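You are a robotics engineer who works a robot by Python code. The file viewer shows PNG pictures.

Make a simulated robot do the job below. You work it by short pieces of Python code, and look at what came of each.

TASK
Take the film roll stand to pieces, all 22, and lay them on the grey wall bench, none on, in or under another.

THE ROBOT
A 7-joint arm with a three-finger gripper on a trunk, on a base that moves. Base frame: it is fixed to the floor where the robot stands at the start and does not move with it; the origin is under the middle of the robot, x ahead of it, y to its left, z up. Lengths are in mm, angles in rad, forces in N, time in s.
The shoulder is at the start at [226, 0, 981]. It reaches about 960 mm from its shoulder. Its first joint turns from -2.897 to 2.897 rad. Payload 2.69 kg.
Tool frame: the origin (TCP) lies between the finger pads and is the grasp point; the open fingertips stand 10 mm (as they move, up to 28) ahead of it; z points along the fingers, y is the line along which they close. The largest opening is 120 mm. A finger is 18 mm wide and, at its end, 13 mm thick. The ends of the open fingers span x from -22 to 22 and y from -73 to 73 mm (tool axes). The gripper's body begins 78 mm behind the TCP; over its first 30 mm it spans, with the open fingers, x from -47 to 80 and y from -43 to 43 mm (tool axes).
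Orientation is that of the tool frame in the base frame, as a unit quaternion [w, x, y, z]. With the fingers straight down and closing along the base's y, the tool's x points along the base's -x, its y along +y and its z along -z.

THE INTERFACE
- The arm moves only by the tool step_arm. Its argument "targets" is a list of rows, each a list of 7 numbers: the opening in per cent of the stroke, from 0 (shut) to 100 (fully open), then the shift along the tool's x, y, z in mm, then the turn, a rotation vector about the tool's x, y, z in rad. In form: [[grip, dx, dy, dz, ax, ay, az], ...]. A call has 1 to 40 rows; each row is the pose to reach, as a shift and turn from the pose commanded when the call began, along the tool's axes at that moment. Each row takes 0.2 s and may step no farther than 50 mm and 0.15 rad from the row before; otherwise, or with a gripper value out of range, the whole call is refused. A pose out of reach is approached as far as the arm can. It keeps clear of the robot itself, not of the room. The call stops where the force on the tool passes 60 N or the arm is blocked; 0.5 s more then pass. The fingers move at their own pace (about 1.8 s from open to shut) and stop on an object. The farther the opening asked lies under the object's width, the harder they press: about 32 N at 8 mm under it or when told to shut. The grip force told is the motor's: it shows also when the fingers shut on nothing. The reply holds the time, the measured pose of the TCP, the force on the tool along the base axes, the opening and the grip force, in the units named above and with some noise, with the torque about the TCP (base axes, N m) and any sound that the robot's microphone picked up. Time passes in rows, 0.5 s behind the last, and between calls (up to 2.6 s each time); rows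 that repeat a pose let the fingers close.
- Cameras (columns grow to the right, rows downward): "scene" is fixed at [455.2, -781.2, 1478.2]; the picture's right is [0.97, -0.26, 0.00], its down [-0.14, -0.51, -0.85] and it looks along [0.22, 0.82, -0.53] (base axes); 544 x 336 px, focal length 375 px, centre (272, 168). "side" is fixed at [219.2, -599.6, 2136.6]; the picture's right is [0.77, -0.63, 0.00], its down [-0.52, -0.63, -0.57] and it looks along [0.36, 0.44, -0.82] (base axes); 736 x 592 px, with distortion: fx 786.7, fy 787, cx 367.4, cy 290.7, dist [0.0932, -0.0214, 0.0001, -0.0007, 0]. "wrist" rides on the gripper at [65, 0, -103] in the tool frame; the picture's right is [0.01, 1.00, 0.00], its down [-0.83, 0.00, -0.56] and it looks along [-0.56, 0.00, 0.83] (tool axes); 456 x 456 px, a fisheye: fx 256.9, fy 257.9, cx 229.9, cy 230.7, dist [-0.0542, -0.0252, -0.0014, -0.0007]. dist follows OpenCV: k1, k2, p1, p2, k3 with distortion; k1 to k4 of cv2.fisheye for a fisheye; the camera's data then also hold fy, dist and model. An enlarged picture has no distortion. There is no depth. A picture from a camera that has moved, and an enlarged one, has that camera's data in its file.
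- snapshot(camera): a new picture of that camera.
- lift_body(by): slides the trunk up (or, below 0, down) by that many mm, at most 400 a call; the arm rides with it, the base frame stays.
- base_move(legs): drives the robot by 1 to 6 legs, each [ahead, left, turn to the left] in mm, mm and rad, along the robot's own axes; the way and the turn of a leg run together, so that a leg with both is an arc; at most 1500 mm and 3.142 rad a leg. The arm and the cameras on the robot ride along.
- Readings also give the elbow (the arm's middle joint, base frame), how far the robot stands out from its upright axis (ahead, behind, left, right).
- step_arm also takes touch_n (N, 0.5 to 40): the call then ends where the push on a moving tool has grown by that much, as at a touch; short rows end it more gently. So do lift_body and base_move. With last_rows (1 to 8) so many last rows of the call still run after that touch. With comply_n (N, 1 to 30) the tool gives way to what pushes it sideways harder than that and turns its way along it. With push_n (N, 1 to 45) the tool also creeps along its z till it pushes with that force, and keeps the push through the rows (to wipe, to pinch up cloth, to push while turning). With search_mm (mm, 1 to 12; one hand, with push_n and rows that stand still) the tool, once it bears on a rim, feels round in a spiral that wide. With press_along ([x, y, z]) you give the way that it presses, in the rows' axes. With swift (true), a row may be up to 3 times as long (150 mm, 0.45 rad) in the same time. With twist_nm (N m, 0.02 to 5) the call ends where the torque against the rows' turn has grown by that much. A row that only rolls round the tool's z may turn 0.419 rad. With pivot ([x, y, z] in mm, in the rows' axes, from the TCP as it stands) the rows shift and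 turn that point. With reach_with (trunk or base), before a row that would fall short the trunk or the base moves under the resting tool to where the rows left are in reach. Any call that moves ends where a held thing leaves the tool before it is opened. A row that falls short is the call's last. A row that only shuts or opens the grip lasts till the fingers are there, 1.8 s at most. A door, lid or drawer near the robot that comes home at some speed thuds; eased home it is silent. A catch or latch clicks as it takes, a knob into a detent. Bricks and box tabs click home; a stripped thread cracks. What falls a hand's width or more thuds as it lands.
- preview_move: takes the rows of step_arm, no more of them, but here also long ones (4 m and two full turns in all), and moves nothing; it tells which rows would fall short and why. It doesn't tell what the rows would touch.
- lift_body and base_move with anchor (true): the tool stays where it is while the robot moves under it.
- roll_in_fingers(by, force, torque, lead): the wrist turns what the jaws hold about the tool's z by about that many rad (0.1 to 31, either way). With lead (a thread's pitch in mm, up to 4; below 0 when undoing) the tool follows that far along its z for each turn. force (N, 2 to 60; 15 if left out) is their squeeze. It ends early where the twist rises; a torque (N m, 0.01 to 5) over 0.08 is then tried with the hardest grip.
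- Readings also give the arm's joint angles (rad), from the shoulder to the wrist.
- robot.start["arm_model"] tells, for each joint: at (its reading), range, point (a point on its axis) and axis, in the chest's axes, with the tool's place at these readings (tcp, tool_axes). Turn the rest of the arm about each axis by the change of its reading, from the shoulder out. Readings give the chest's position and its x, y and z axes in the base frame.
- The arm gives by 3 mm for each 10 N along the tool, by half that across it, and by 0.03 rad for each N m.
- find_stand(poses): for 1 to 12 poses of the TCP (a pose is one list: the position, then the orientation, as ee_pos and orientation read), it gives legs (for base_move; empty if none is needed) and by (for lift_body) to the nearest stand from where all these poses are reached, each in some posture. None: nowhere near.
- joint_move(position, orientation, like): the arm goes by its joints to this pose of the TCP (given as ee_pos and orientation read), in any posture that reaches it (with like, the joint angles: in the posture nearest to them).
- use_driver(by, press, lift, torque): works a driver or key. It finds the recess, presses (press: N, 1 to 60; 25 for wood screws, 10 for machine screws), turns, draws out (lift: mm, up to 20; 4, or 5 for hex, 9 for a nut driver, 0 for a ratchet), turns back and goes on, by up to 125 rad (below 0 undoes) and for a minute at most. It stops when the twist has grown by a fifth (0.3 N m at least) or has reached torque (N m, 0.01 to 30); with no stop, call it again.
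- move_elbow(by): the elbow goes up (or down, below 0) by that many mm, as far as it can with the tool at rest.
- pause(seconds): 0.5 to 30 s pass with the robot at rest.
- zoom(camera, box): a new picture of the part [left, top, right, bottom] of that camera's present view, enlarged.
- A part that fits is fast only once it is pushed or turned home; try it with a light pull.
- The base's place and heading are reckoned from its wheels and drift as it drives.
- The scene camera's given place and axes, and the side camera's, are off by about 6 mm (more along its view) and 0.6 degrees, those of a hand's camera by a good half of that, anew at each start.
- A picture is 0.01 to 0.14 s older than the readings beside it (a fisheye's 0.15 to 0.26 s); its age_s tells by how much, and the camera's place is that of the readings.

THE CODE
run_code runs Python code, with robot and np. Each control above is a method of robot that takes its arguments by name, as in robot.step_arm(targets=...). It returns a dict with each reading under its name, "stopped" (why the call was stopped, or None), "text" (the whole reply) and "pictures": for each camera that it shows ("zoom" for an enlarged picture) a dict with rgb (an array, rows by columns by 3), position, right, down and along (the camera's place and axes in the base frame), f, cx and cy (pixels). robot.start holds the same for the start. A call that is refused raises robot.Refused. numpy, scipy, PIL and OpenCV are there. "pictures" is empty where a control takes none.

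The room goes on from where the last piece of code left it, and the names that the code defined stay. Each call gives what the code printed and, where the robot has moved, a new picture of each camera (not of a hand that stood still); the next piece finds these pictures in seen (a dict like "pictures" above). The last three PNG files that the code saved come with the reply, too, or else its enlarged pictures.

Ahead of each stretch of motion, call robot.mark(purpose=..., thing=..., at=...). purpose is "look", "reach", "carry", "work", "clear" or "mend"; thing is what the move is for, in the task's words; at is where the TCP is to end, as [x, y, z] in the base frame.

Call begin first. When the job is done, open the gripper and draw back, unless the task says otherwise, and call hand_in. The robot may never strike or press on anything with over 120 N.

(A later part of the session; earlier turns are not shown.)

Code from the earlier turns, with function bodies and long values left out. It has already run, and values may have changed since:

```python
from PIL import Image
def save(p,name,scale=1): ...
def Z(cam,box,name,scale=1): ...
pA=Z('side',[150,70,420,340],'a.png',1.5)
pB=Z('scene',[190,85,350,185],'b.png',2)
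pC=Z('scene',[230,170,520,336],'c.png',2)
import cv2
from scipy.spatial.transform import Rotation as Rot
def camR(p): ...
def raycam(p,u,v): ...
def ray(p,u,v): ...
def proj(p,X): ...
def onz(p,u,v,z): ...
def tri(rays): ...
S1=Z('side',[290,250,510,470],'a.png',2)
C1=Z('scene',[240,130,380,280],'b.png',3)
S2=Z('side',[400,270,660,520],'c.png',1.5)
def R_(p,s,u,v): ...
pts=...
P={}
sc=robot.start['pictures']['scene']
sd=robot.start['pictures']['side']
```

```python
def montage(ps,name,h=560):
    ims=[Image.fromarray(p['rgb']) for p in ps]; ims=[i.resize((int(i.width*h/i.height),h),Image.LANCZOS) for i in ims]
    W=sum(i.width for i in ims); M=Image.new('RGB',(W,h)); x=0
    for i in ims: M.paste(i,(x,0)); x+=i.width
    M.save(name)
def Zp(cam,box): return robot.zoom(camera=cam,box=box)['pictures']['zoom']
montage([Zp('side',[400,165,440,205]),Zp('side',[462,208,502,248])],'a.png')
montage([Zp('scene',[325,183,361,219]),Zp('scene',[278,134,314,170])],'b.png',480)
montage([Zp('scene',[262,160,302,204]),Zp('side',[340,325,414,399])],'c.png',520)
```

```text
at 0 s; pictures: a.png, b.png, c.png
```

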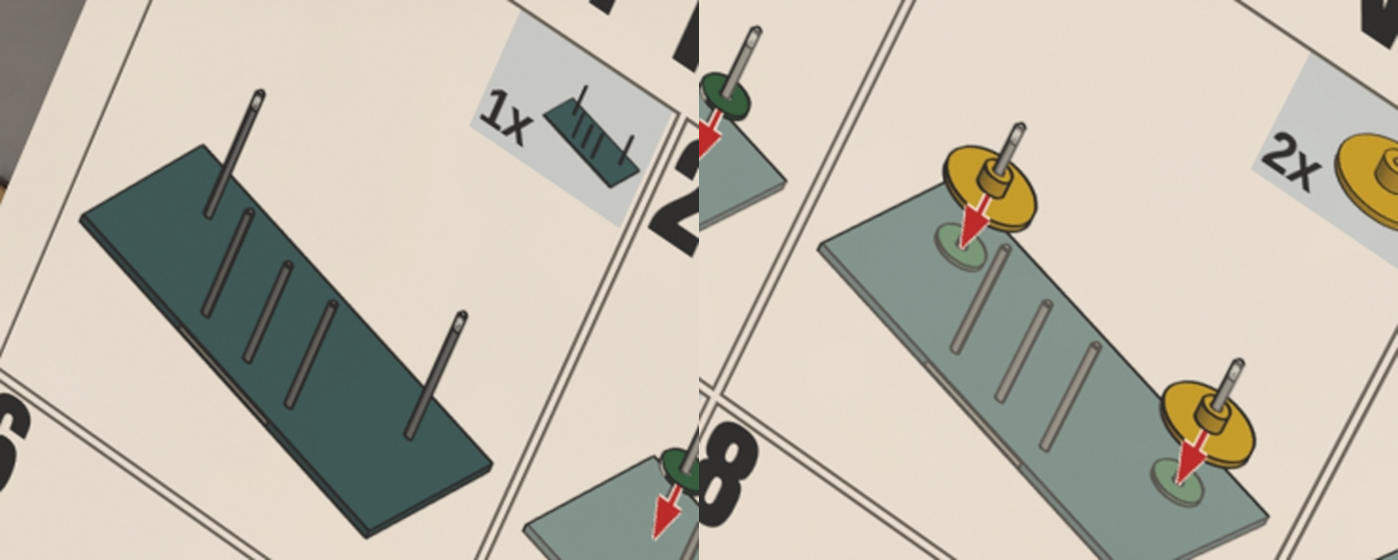

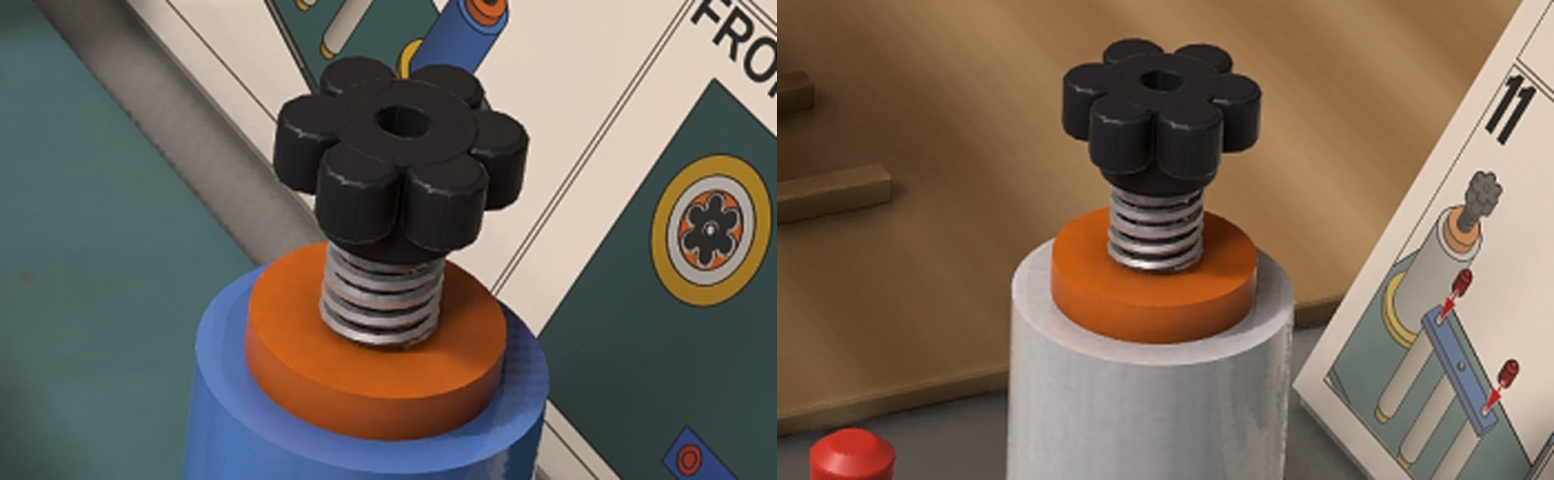

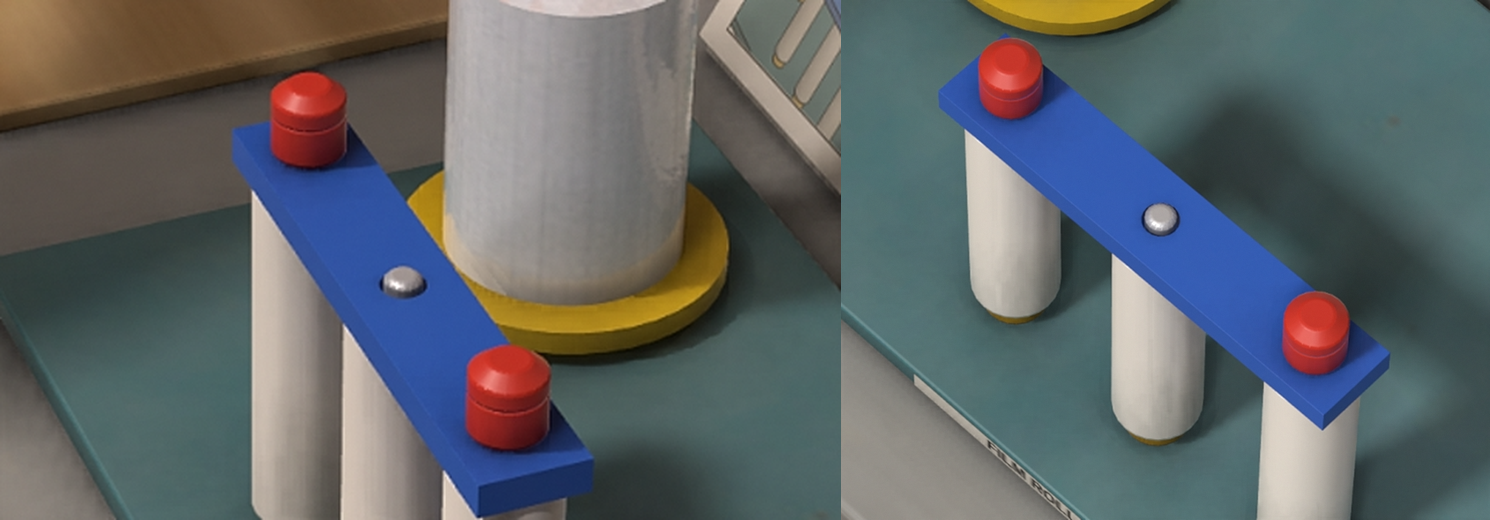

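```python
G1=Zp('scene',[100,5,180,125]); G2=Zp('side',[0,130,150,300])
montage([G1,G2],'a.png',700)
save(robot.start['pictures']['wrist'],'b.png',2.5)
print(robot.start['ee_pos'],robot.start['orientation'],robot.start['text'])
```

```text
[353.4, 410.6, 1000.1] [0.0, 0.0, 1.0, 0.0] clock: 0.0
ee_pos: [353.4, 410.6, 1000.1]
orientation: [0.0, 0.0, 1.0, 0.0]
wrist_force: [-0.4, -0.4, -0.4]
torque: [-0.01, 0.0, -0.04]
gripper_width: 120.2
gripper_force: 0.1
joint angles: [-0.339, 1.805, -1.073, 1.812, -1.197, 1.977, -0.853]
elbow: [544.3, 145.3, 1081.0]
trunk travel left (down, up): [-558.0, 55.0]
robot x, y, heading: [0.1, -1.0, -0.0]
stands out: [610.0, 306.0, 493.0, 306.0]
chest position: [125.7, 0.7, 980.8]
chest axes: [[1.0, 0.0, 0.0], [0.0, 1.0, 0.0], [0.0, 0.0, 1.0]]
at 0 s; pictures: b.png
```

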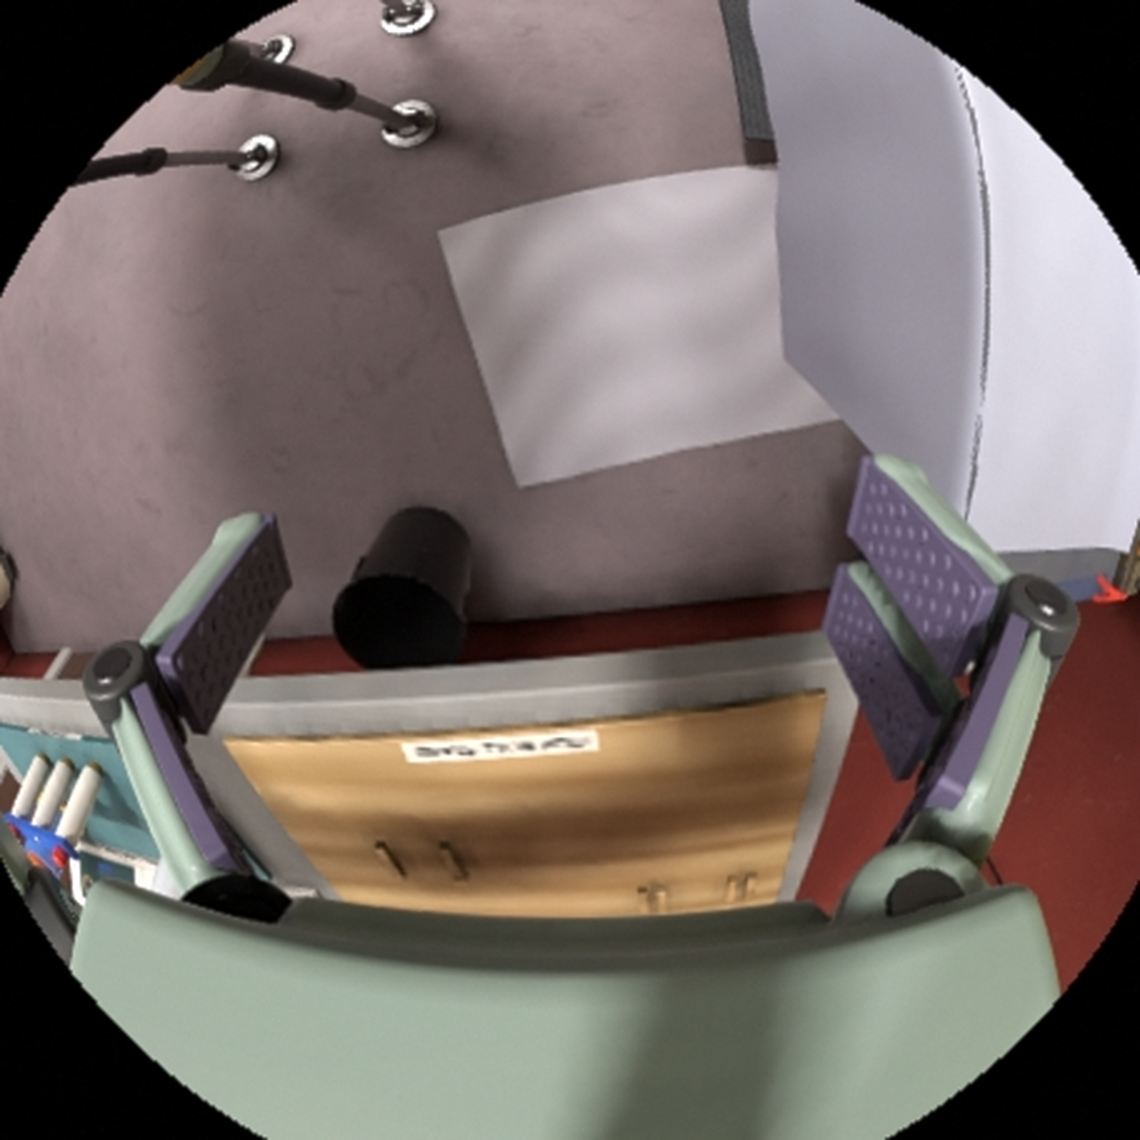

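View /workdir/runs/start0/a.png

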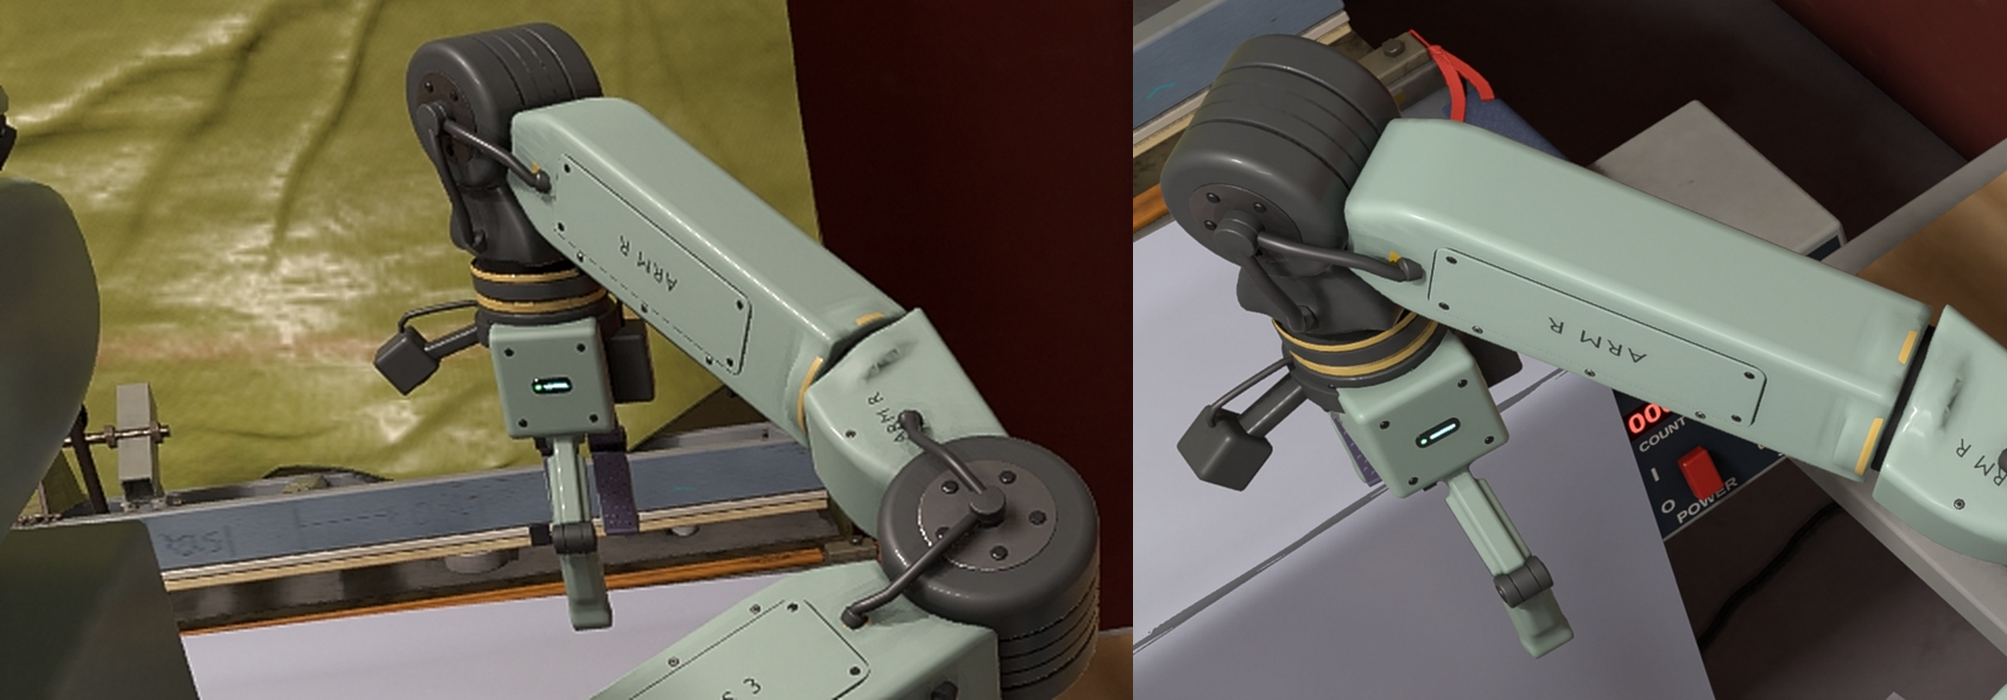

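```python
from scipy.spatial.transform import Slerp
AM=robot.start['arm_model']
def q2R(q): return Rot.from_quat([q[1],q[2],q[3],q[0]]).as_matrix()
def R2q(R):
    q=Rot.from_matrix(R).as_quat(); return [float(q[3]),float(q[0]),float(q[1]),float(q[2])]
def fk(q,chest):
    T=np.eye(4); pts=[]
    for i in range(7):
        a=np.array(AM['axis'][i]); a=a/np.linalg.norm(a); p=np.array(AM['point'][i])
        pts.append(T[:3,:3]@p+T[:3,3]+chest)
        Ri=Rot.from_rotvec(a*(q[i]-AM['at'][i])).as_matrix(); Ti=np.eye(4); Ti[:3,:3]=Ri; Ti[:3,3]=p-Ri@p; T=T@Ti
    return T[:3,:3]@np.array(AM['tcp'])+T[:3,3]+chest, T[:3,:3]@np.array(AM['tool_axes']).T, np.array(pts)
YAW=np.radians(7.2)
U=np.array([np.cos(YAW),np.sin(YAW),0]); V=np.array([-np.sin(YAW),np.cos(YAW),0]); UP=np.array([0,0,1.])
def Rdown(az_deg,tilt=0,roll=0):
    """tool x points to azimuth az (base), fingers down; tilt>0 leans the body towards +x (camera side); roll about tool x"""
    a=np.radians(az_deg); x=np.array([np.cos(a),np.sin(a),0]); z=-UP; y=np.cross(z,x)
    return np.c_[x,y,z]@Rot.from_rotvec([0,-np.radians(tilt),0]).as_matrix()@Rot.from_rotvec([np.radians(roll),0,0]).as_matrix()
class St: pass
S=St(); S.r=robot.start; S.p=np.array(robot.start['ee_pos'],float); S.R=q2R(robot.start['orientation']); S.g=100.; S.log=[]
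def mp(): return np.array(S.r['ee_pos'],float)
def mR(): return q2R(S.r['orientation'])
def F(): return np.array(S.r['wrist_force'],float)
def brief(r):
    print('t',r['clock'],'pos',r['ee_pos'],'cmd',np.round(S.p,1),'F',r['wrist_force'],'T',r['torque'],'w',r['gripper_width'],'gf',r['gripper_force'],'| stopped:',r['stopped'])
    known=('clock','ee_pos','orientation','wrist_force','torque','gripper_width','gripper_force','joint angles','elbow','trunk travel','robot x','stands out','chest ')
    ex=[l for l in r['text'].split('\n') if not l.startswith(known)]
    if ex: print('   ',ex)
def arm(): print('q',S.r['joint angles'],'elbow',S.r['elbow'],'chest',S.r['chest position'],'dR',np.degrees(Rot.from_matrix(S.R.T@mR()).as_rotvec()))
def to_rows(poses):
    return [[float(np.clip(g,0,100))]+[float(v) for v in S.R.T@(p-S.p)]+[float(v) for v in Rot.from_matrix(S.R.T@R).as_rotvec()] for p,R,g in poses]
def run(poses,quiet=False,**kw):
    r=robot.step_arm(targets=to_rows(poses),**kw); S.r=r
    if r['stopped'] or kw.get('comply_n') or kw.get('push_n'):
        S.p=mp(); S.R=mR(); S.g=poses[-1][2]
    else: S.p,S.R,S.g=np.array(poses[-1][0],float),poses[-1][1],poses[-1][2]
    S.log.append({k:v for k,v in r.items() if k!='pictures'})
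    if not quiet: brief(r)
    return r
def plan(wps,v=38,w=0.12,acc=11,start=None,v0=0,v1=0):
    """wps: dicts p,R,g,b(blend radius),v(speed limit of the leg into it, mm a row). Gives rows along a rounded path."""
    p0,R0,g0=start or (S.p,S.R,S.g)
    Ps=[np.array(p0,float)]; Rs=[R0]; Gs=[g0]; B=[0]; Vs=[v]
    for d in wps:
        Ps.append(np.array(d.get('p',Ps[-1]),float)); Rs.append(d.get('R',Rs[-1])); Gs.append(d.get('g',Gs[-1])); B.append(d.get('b',0)); Vs.append(d.get('v',v))
    n=len(Ps); L=[max(np.linalg.norm(Ps[i+1]-Ps[i]),Rot.from_matrix(Rs[i].T@Rs[i+1]).magnitude()*v/w,1e-3) for i in range(n-1)]
    cum=np.r_[0,np.cumsum(L)]; sl=Slerp(cum,Rot.from_matrix(np.array(Rs)))
    PP=np.array(Ps); lin=lambda s: np.array([np.interp(s,cum,PP[:,k]) for k in range(3)])
    bl=[min(B[i],L[i-1]*(.5 if B[i-1] else 1),L[i]*(.5 if B[i+1] else 1)) if 0<i<n-1 else 0 for i in range(n)]
    def at(s):
        s=min(max(s,0),cum[-1])
        for i in range(1,n-1):
            if bl[i]>0 and abs(s-cum[i])<bl[i]:
                t=(s-cum[i]+bl[i])/(2*bl[i]); sa=max(cum[i]-bl[i],0); sb=min(cum[i]+bl[i],cum[-1])
                p=(1-t)**2*lin(sa)+2*t*(1-t)*Ps[i]+t*t*lin(sb)
                ra=sl(sa+t*(cum[i]-sa)); rb=sl(cum[i]+t*(sb-cum[i])); R=(ra*Rot.from_rotvec((ra.inv()*rb).as_rotvec()*t)).as_matrix()
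                return p,R,float(np.interp(s,cum,Gs))
        return lin(s),sl(s).as_matrix(),float(np.interp(s,cum,Gs))
    ss=np.linspace(0,cum[-1],600); ds=ss[1]
    vl=np.array([Vs[min(np.searchsorted(cum,s,side='right'),n-1)] for s in ss],float); vl[0]=min(vl[0],max(v0,2)); vl[-1]=min(vl[-1],max(v1,2))
    for i in range(1,600): vl[i]=min(vl[i],np.sqrt(vl[i-1]**2+2*acc*ds))
    for i in range(598,-1,-1): vl[i]=min(vl[i],np.sqrt(vl[i+1]**2+2*acc*ds))
    tt=np.r_[0,np.cumsum(ds/(.5*(vl[1:]+vl[:-1])))]; N=max(1,int(np.ceil(tt[-1])))
    return [at(np.interp(tt[-1]*k/N,tt,ss)) for k in range(1,N+1)]
def go(wps,**kw):
    pk={k:kw.pop(k) for k in ('v','w','acc') if k in kw}
    poses=plan(wps,**pk)
    while len(poses)>40:
        r=run(poses[:40],**kw); poses=poses[40:]
        if r['stopped']: return r
    return run(poses,**kw)
def prev(poses):
    r=robot.preview_move(targets=to_rows(poses)); print(r['text']); return r
def G(mm): return mm/1.2
RA=Rdown(97.2)
W0=robot.start['pictures']['wrist']
ps=plan([dict(p=[500,220,1110],R=Rdown(145),g=G(60),b=120),dict(p=[650,-40,1085],R=RA,g=G(36))])
print(len(ps)); prev(ps)
print(fk(robot.start['joint angles'],np.array(robot.start['chest position'])))
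```

```text
18
every row is in reach
(array([352.59, 412.02, 999.6 ]), array([[-1.,  0.,  0.],
       [ 0.,  1.,  0.],
       [-0.,  0., -1.]]), array([[ 225.7 ,    0.7 , 1080.8 ],
       [ 225.7 ,    0.7 ,  980.8 ],
       [ 324.76,   35.65, 1005.87],
       [ 541.95,  145.05, 1080.75],
       [ 500.46,  242.49, 1138.18],
       [ 352.49,  411.74, 1235.  ],
       [ 352.45,  411.89, 1165.  ]]))
at 0 s; pictures: scene, wrist, side
```

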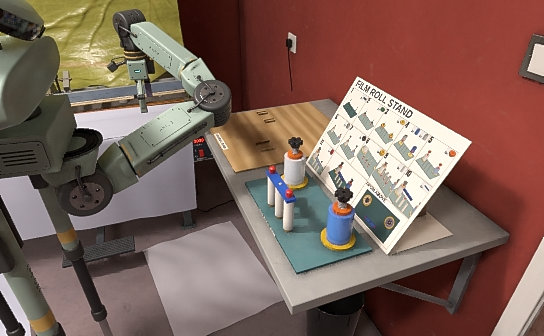

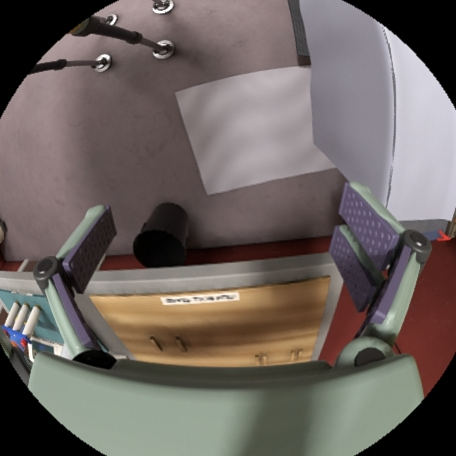

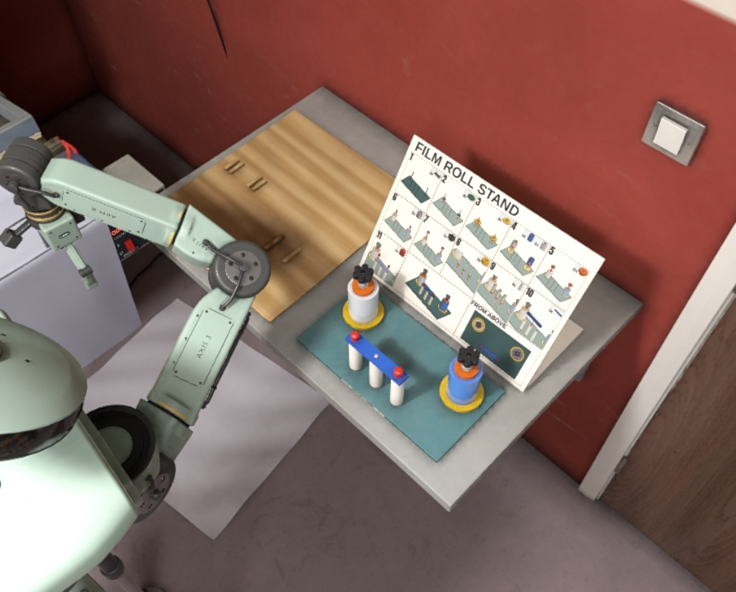

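```python
def pose_of(r): return (np.array(r['ee_pos'],float),q2R(r['orientation']))
def ZZ(cam,box):
    r=robot.zoom(camera=cam,box=[int(round(b)) for b in box]); p=dict(r['pictures']['zoom']); p['cam']=cam; p['tool']=(mp(),mR()); return p
def around(cam,X,half):
    base={'side':sd,'scene':sc}[cam]; u,v=proj(base,X); return [u-half,v-half,u+half,v+half]
Xh=mp()+mR()@np.array([0,-43,-100])
H0s=ZZ('side',around('side',Xh,50)); H0c=ZZ('scene',around('scene',Xh,28))
montage([H0s,H0c],'h0.png',672)
WA=ZZ('wrist',[0,240,130,370]); WB=ZZ('wrist',[240,230,370,360]); WC=ZZ('wrist',[110,270,240,400])
montage([WA,WC,WB],'w0.png',684)
print({k:v for k,v in WA.items() if k!='rgb'})
r=robot.snapshot(camera='wrist'); print(r.keys()); print(r['text'])
```

```text
{'position': array([ 289.7,  410.5, 1101.6]), 'right': array([-0.,  1.,  0.]), 'down': array([0.83, 0.  , 0.56]), 'along': array([ 0.56,  0.  , -0.83]), 'f': 216.5, 'cx': 464.1, 'cy': -8.5, 'age_s': 0.205, 'cam': 'wrist', 'tool': (array([ 353.4,  410.6, 1000.1]), array([[-1.,  0.,  0.],
       [ 0.,  1.,  0.],
       [ 0.,  0., -1.]]))}
dict_keys(['stopped', 'text', 'taken', 'pictures'])
taken
at 0 s; pictures: h0.png
```

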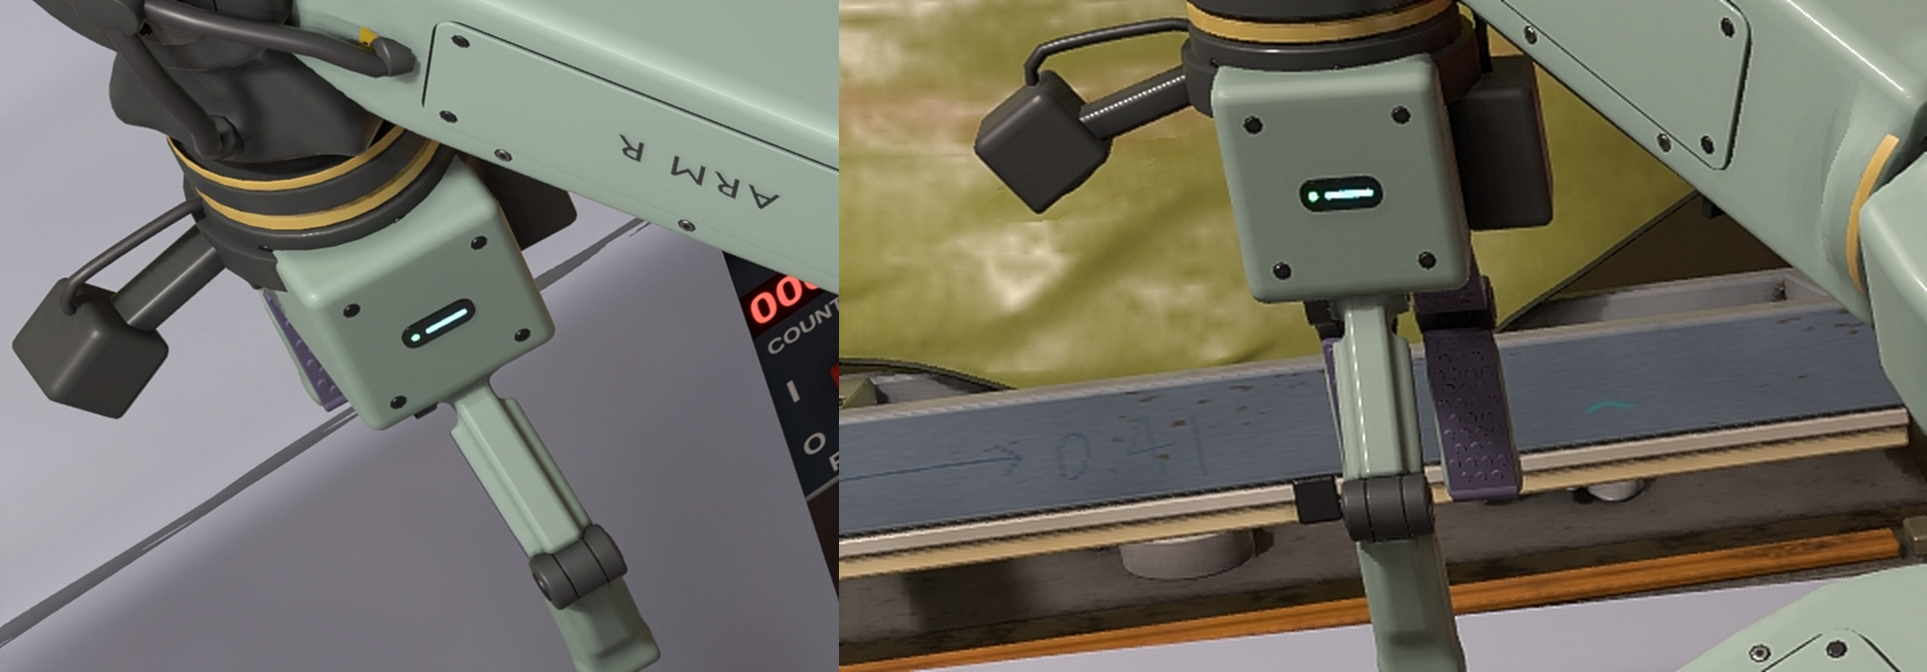

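View /workdir/runs/start0/w0.png

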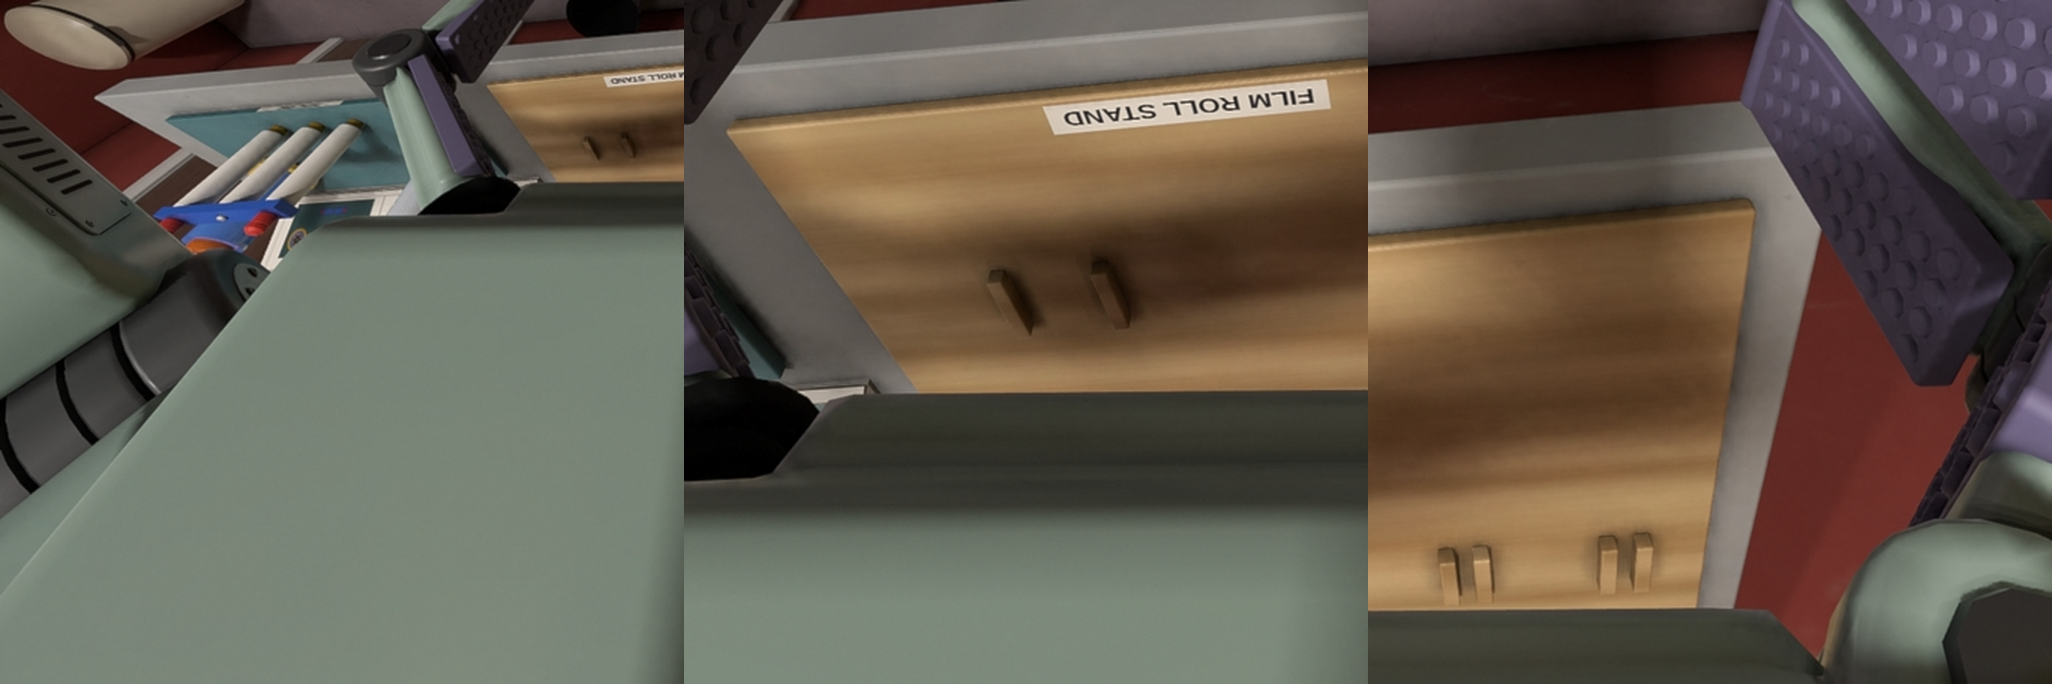

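```python
robot.mark(purpose='reach',thing='left red cap of the film roll stand',at=[650,-40,1011])
r=go([dict(p=[560,110,1095],R=Rdown(122),g=G(55),b=130),dict(p=[650,-40,1070],R=RA,g=G(36))]); arm()
W1=ZZ('wrist',[130,130,330,330]); save(W1,'w1.png',2)
print(fk(r['joint angles'],np.array(r['chest position']))[0])
```

```text
t 4.4 pos [648.9, -40.1, 1069.3] cmd [ 650.  -40. 1070.] F [-0.3, -0.3, 0.9] T [0.0, 0.01, 0.0] w 36.2 gf 0.1 | stopped: None
    ["joints allow a turn about the tool's z of: [3.84, -2.094]"]
q [1.028, 1.967, -1.038, 1.674, -1.075, 2.007, -0.833] elbow [420.6, -260.9, 1134.7] chest [125.7, 0.7, 980.3] dR [-0.25  0.07 -0.18]
[ 649.9   -38.4  1069.09]
at 4 s; pictures: scene, wrist, side, w1.png
```

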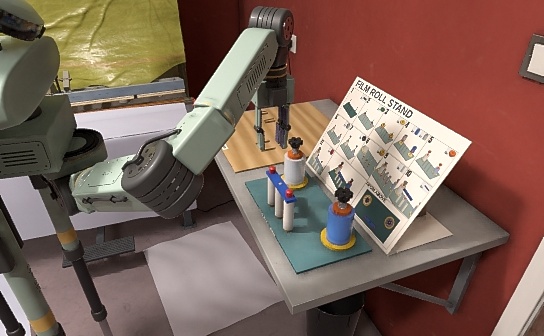

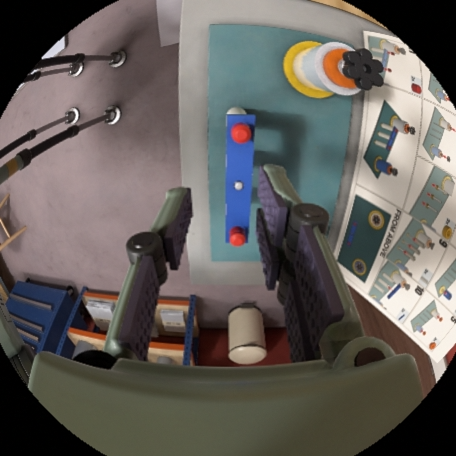

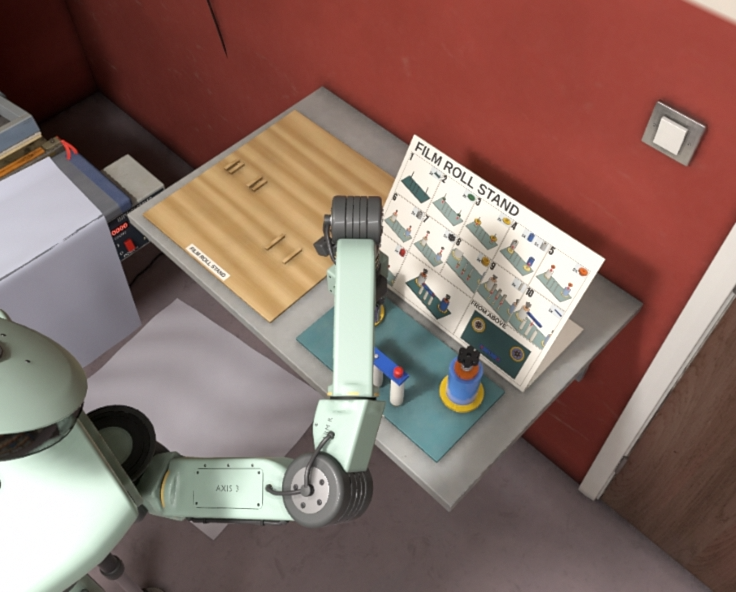

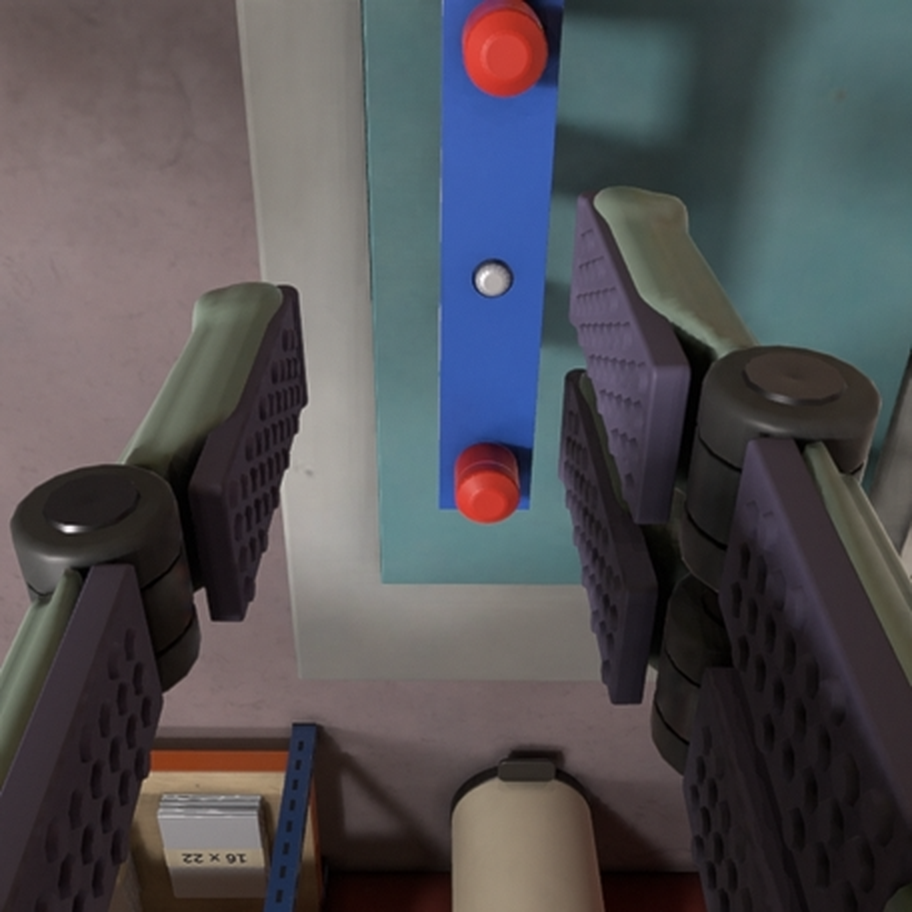

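```python
W1b=ZZ('wrist',[190,10,300,120]); W1c=ZZ('wrist',[290,20,400,130]); W1d=ZZ('wrist',[320,170,430,320])
montage([W1b,W1c],'a.png',912)
save(W1d,'b.png',2)
H1c=ZZ('scene',[240,90,320,210]); save(H1c,'c.png',3)
```

```text
at 4 s; pictures: a.png, b.png, c.png
```

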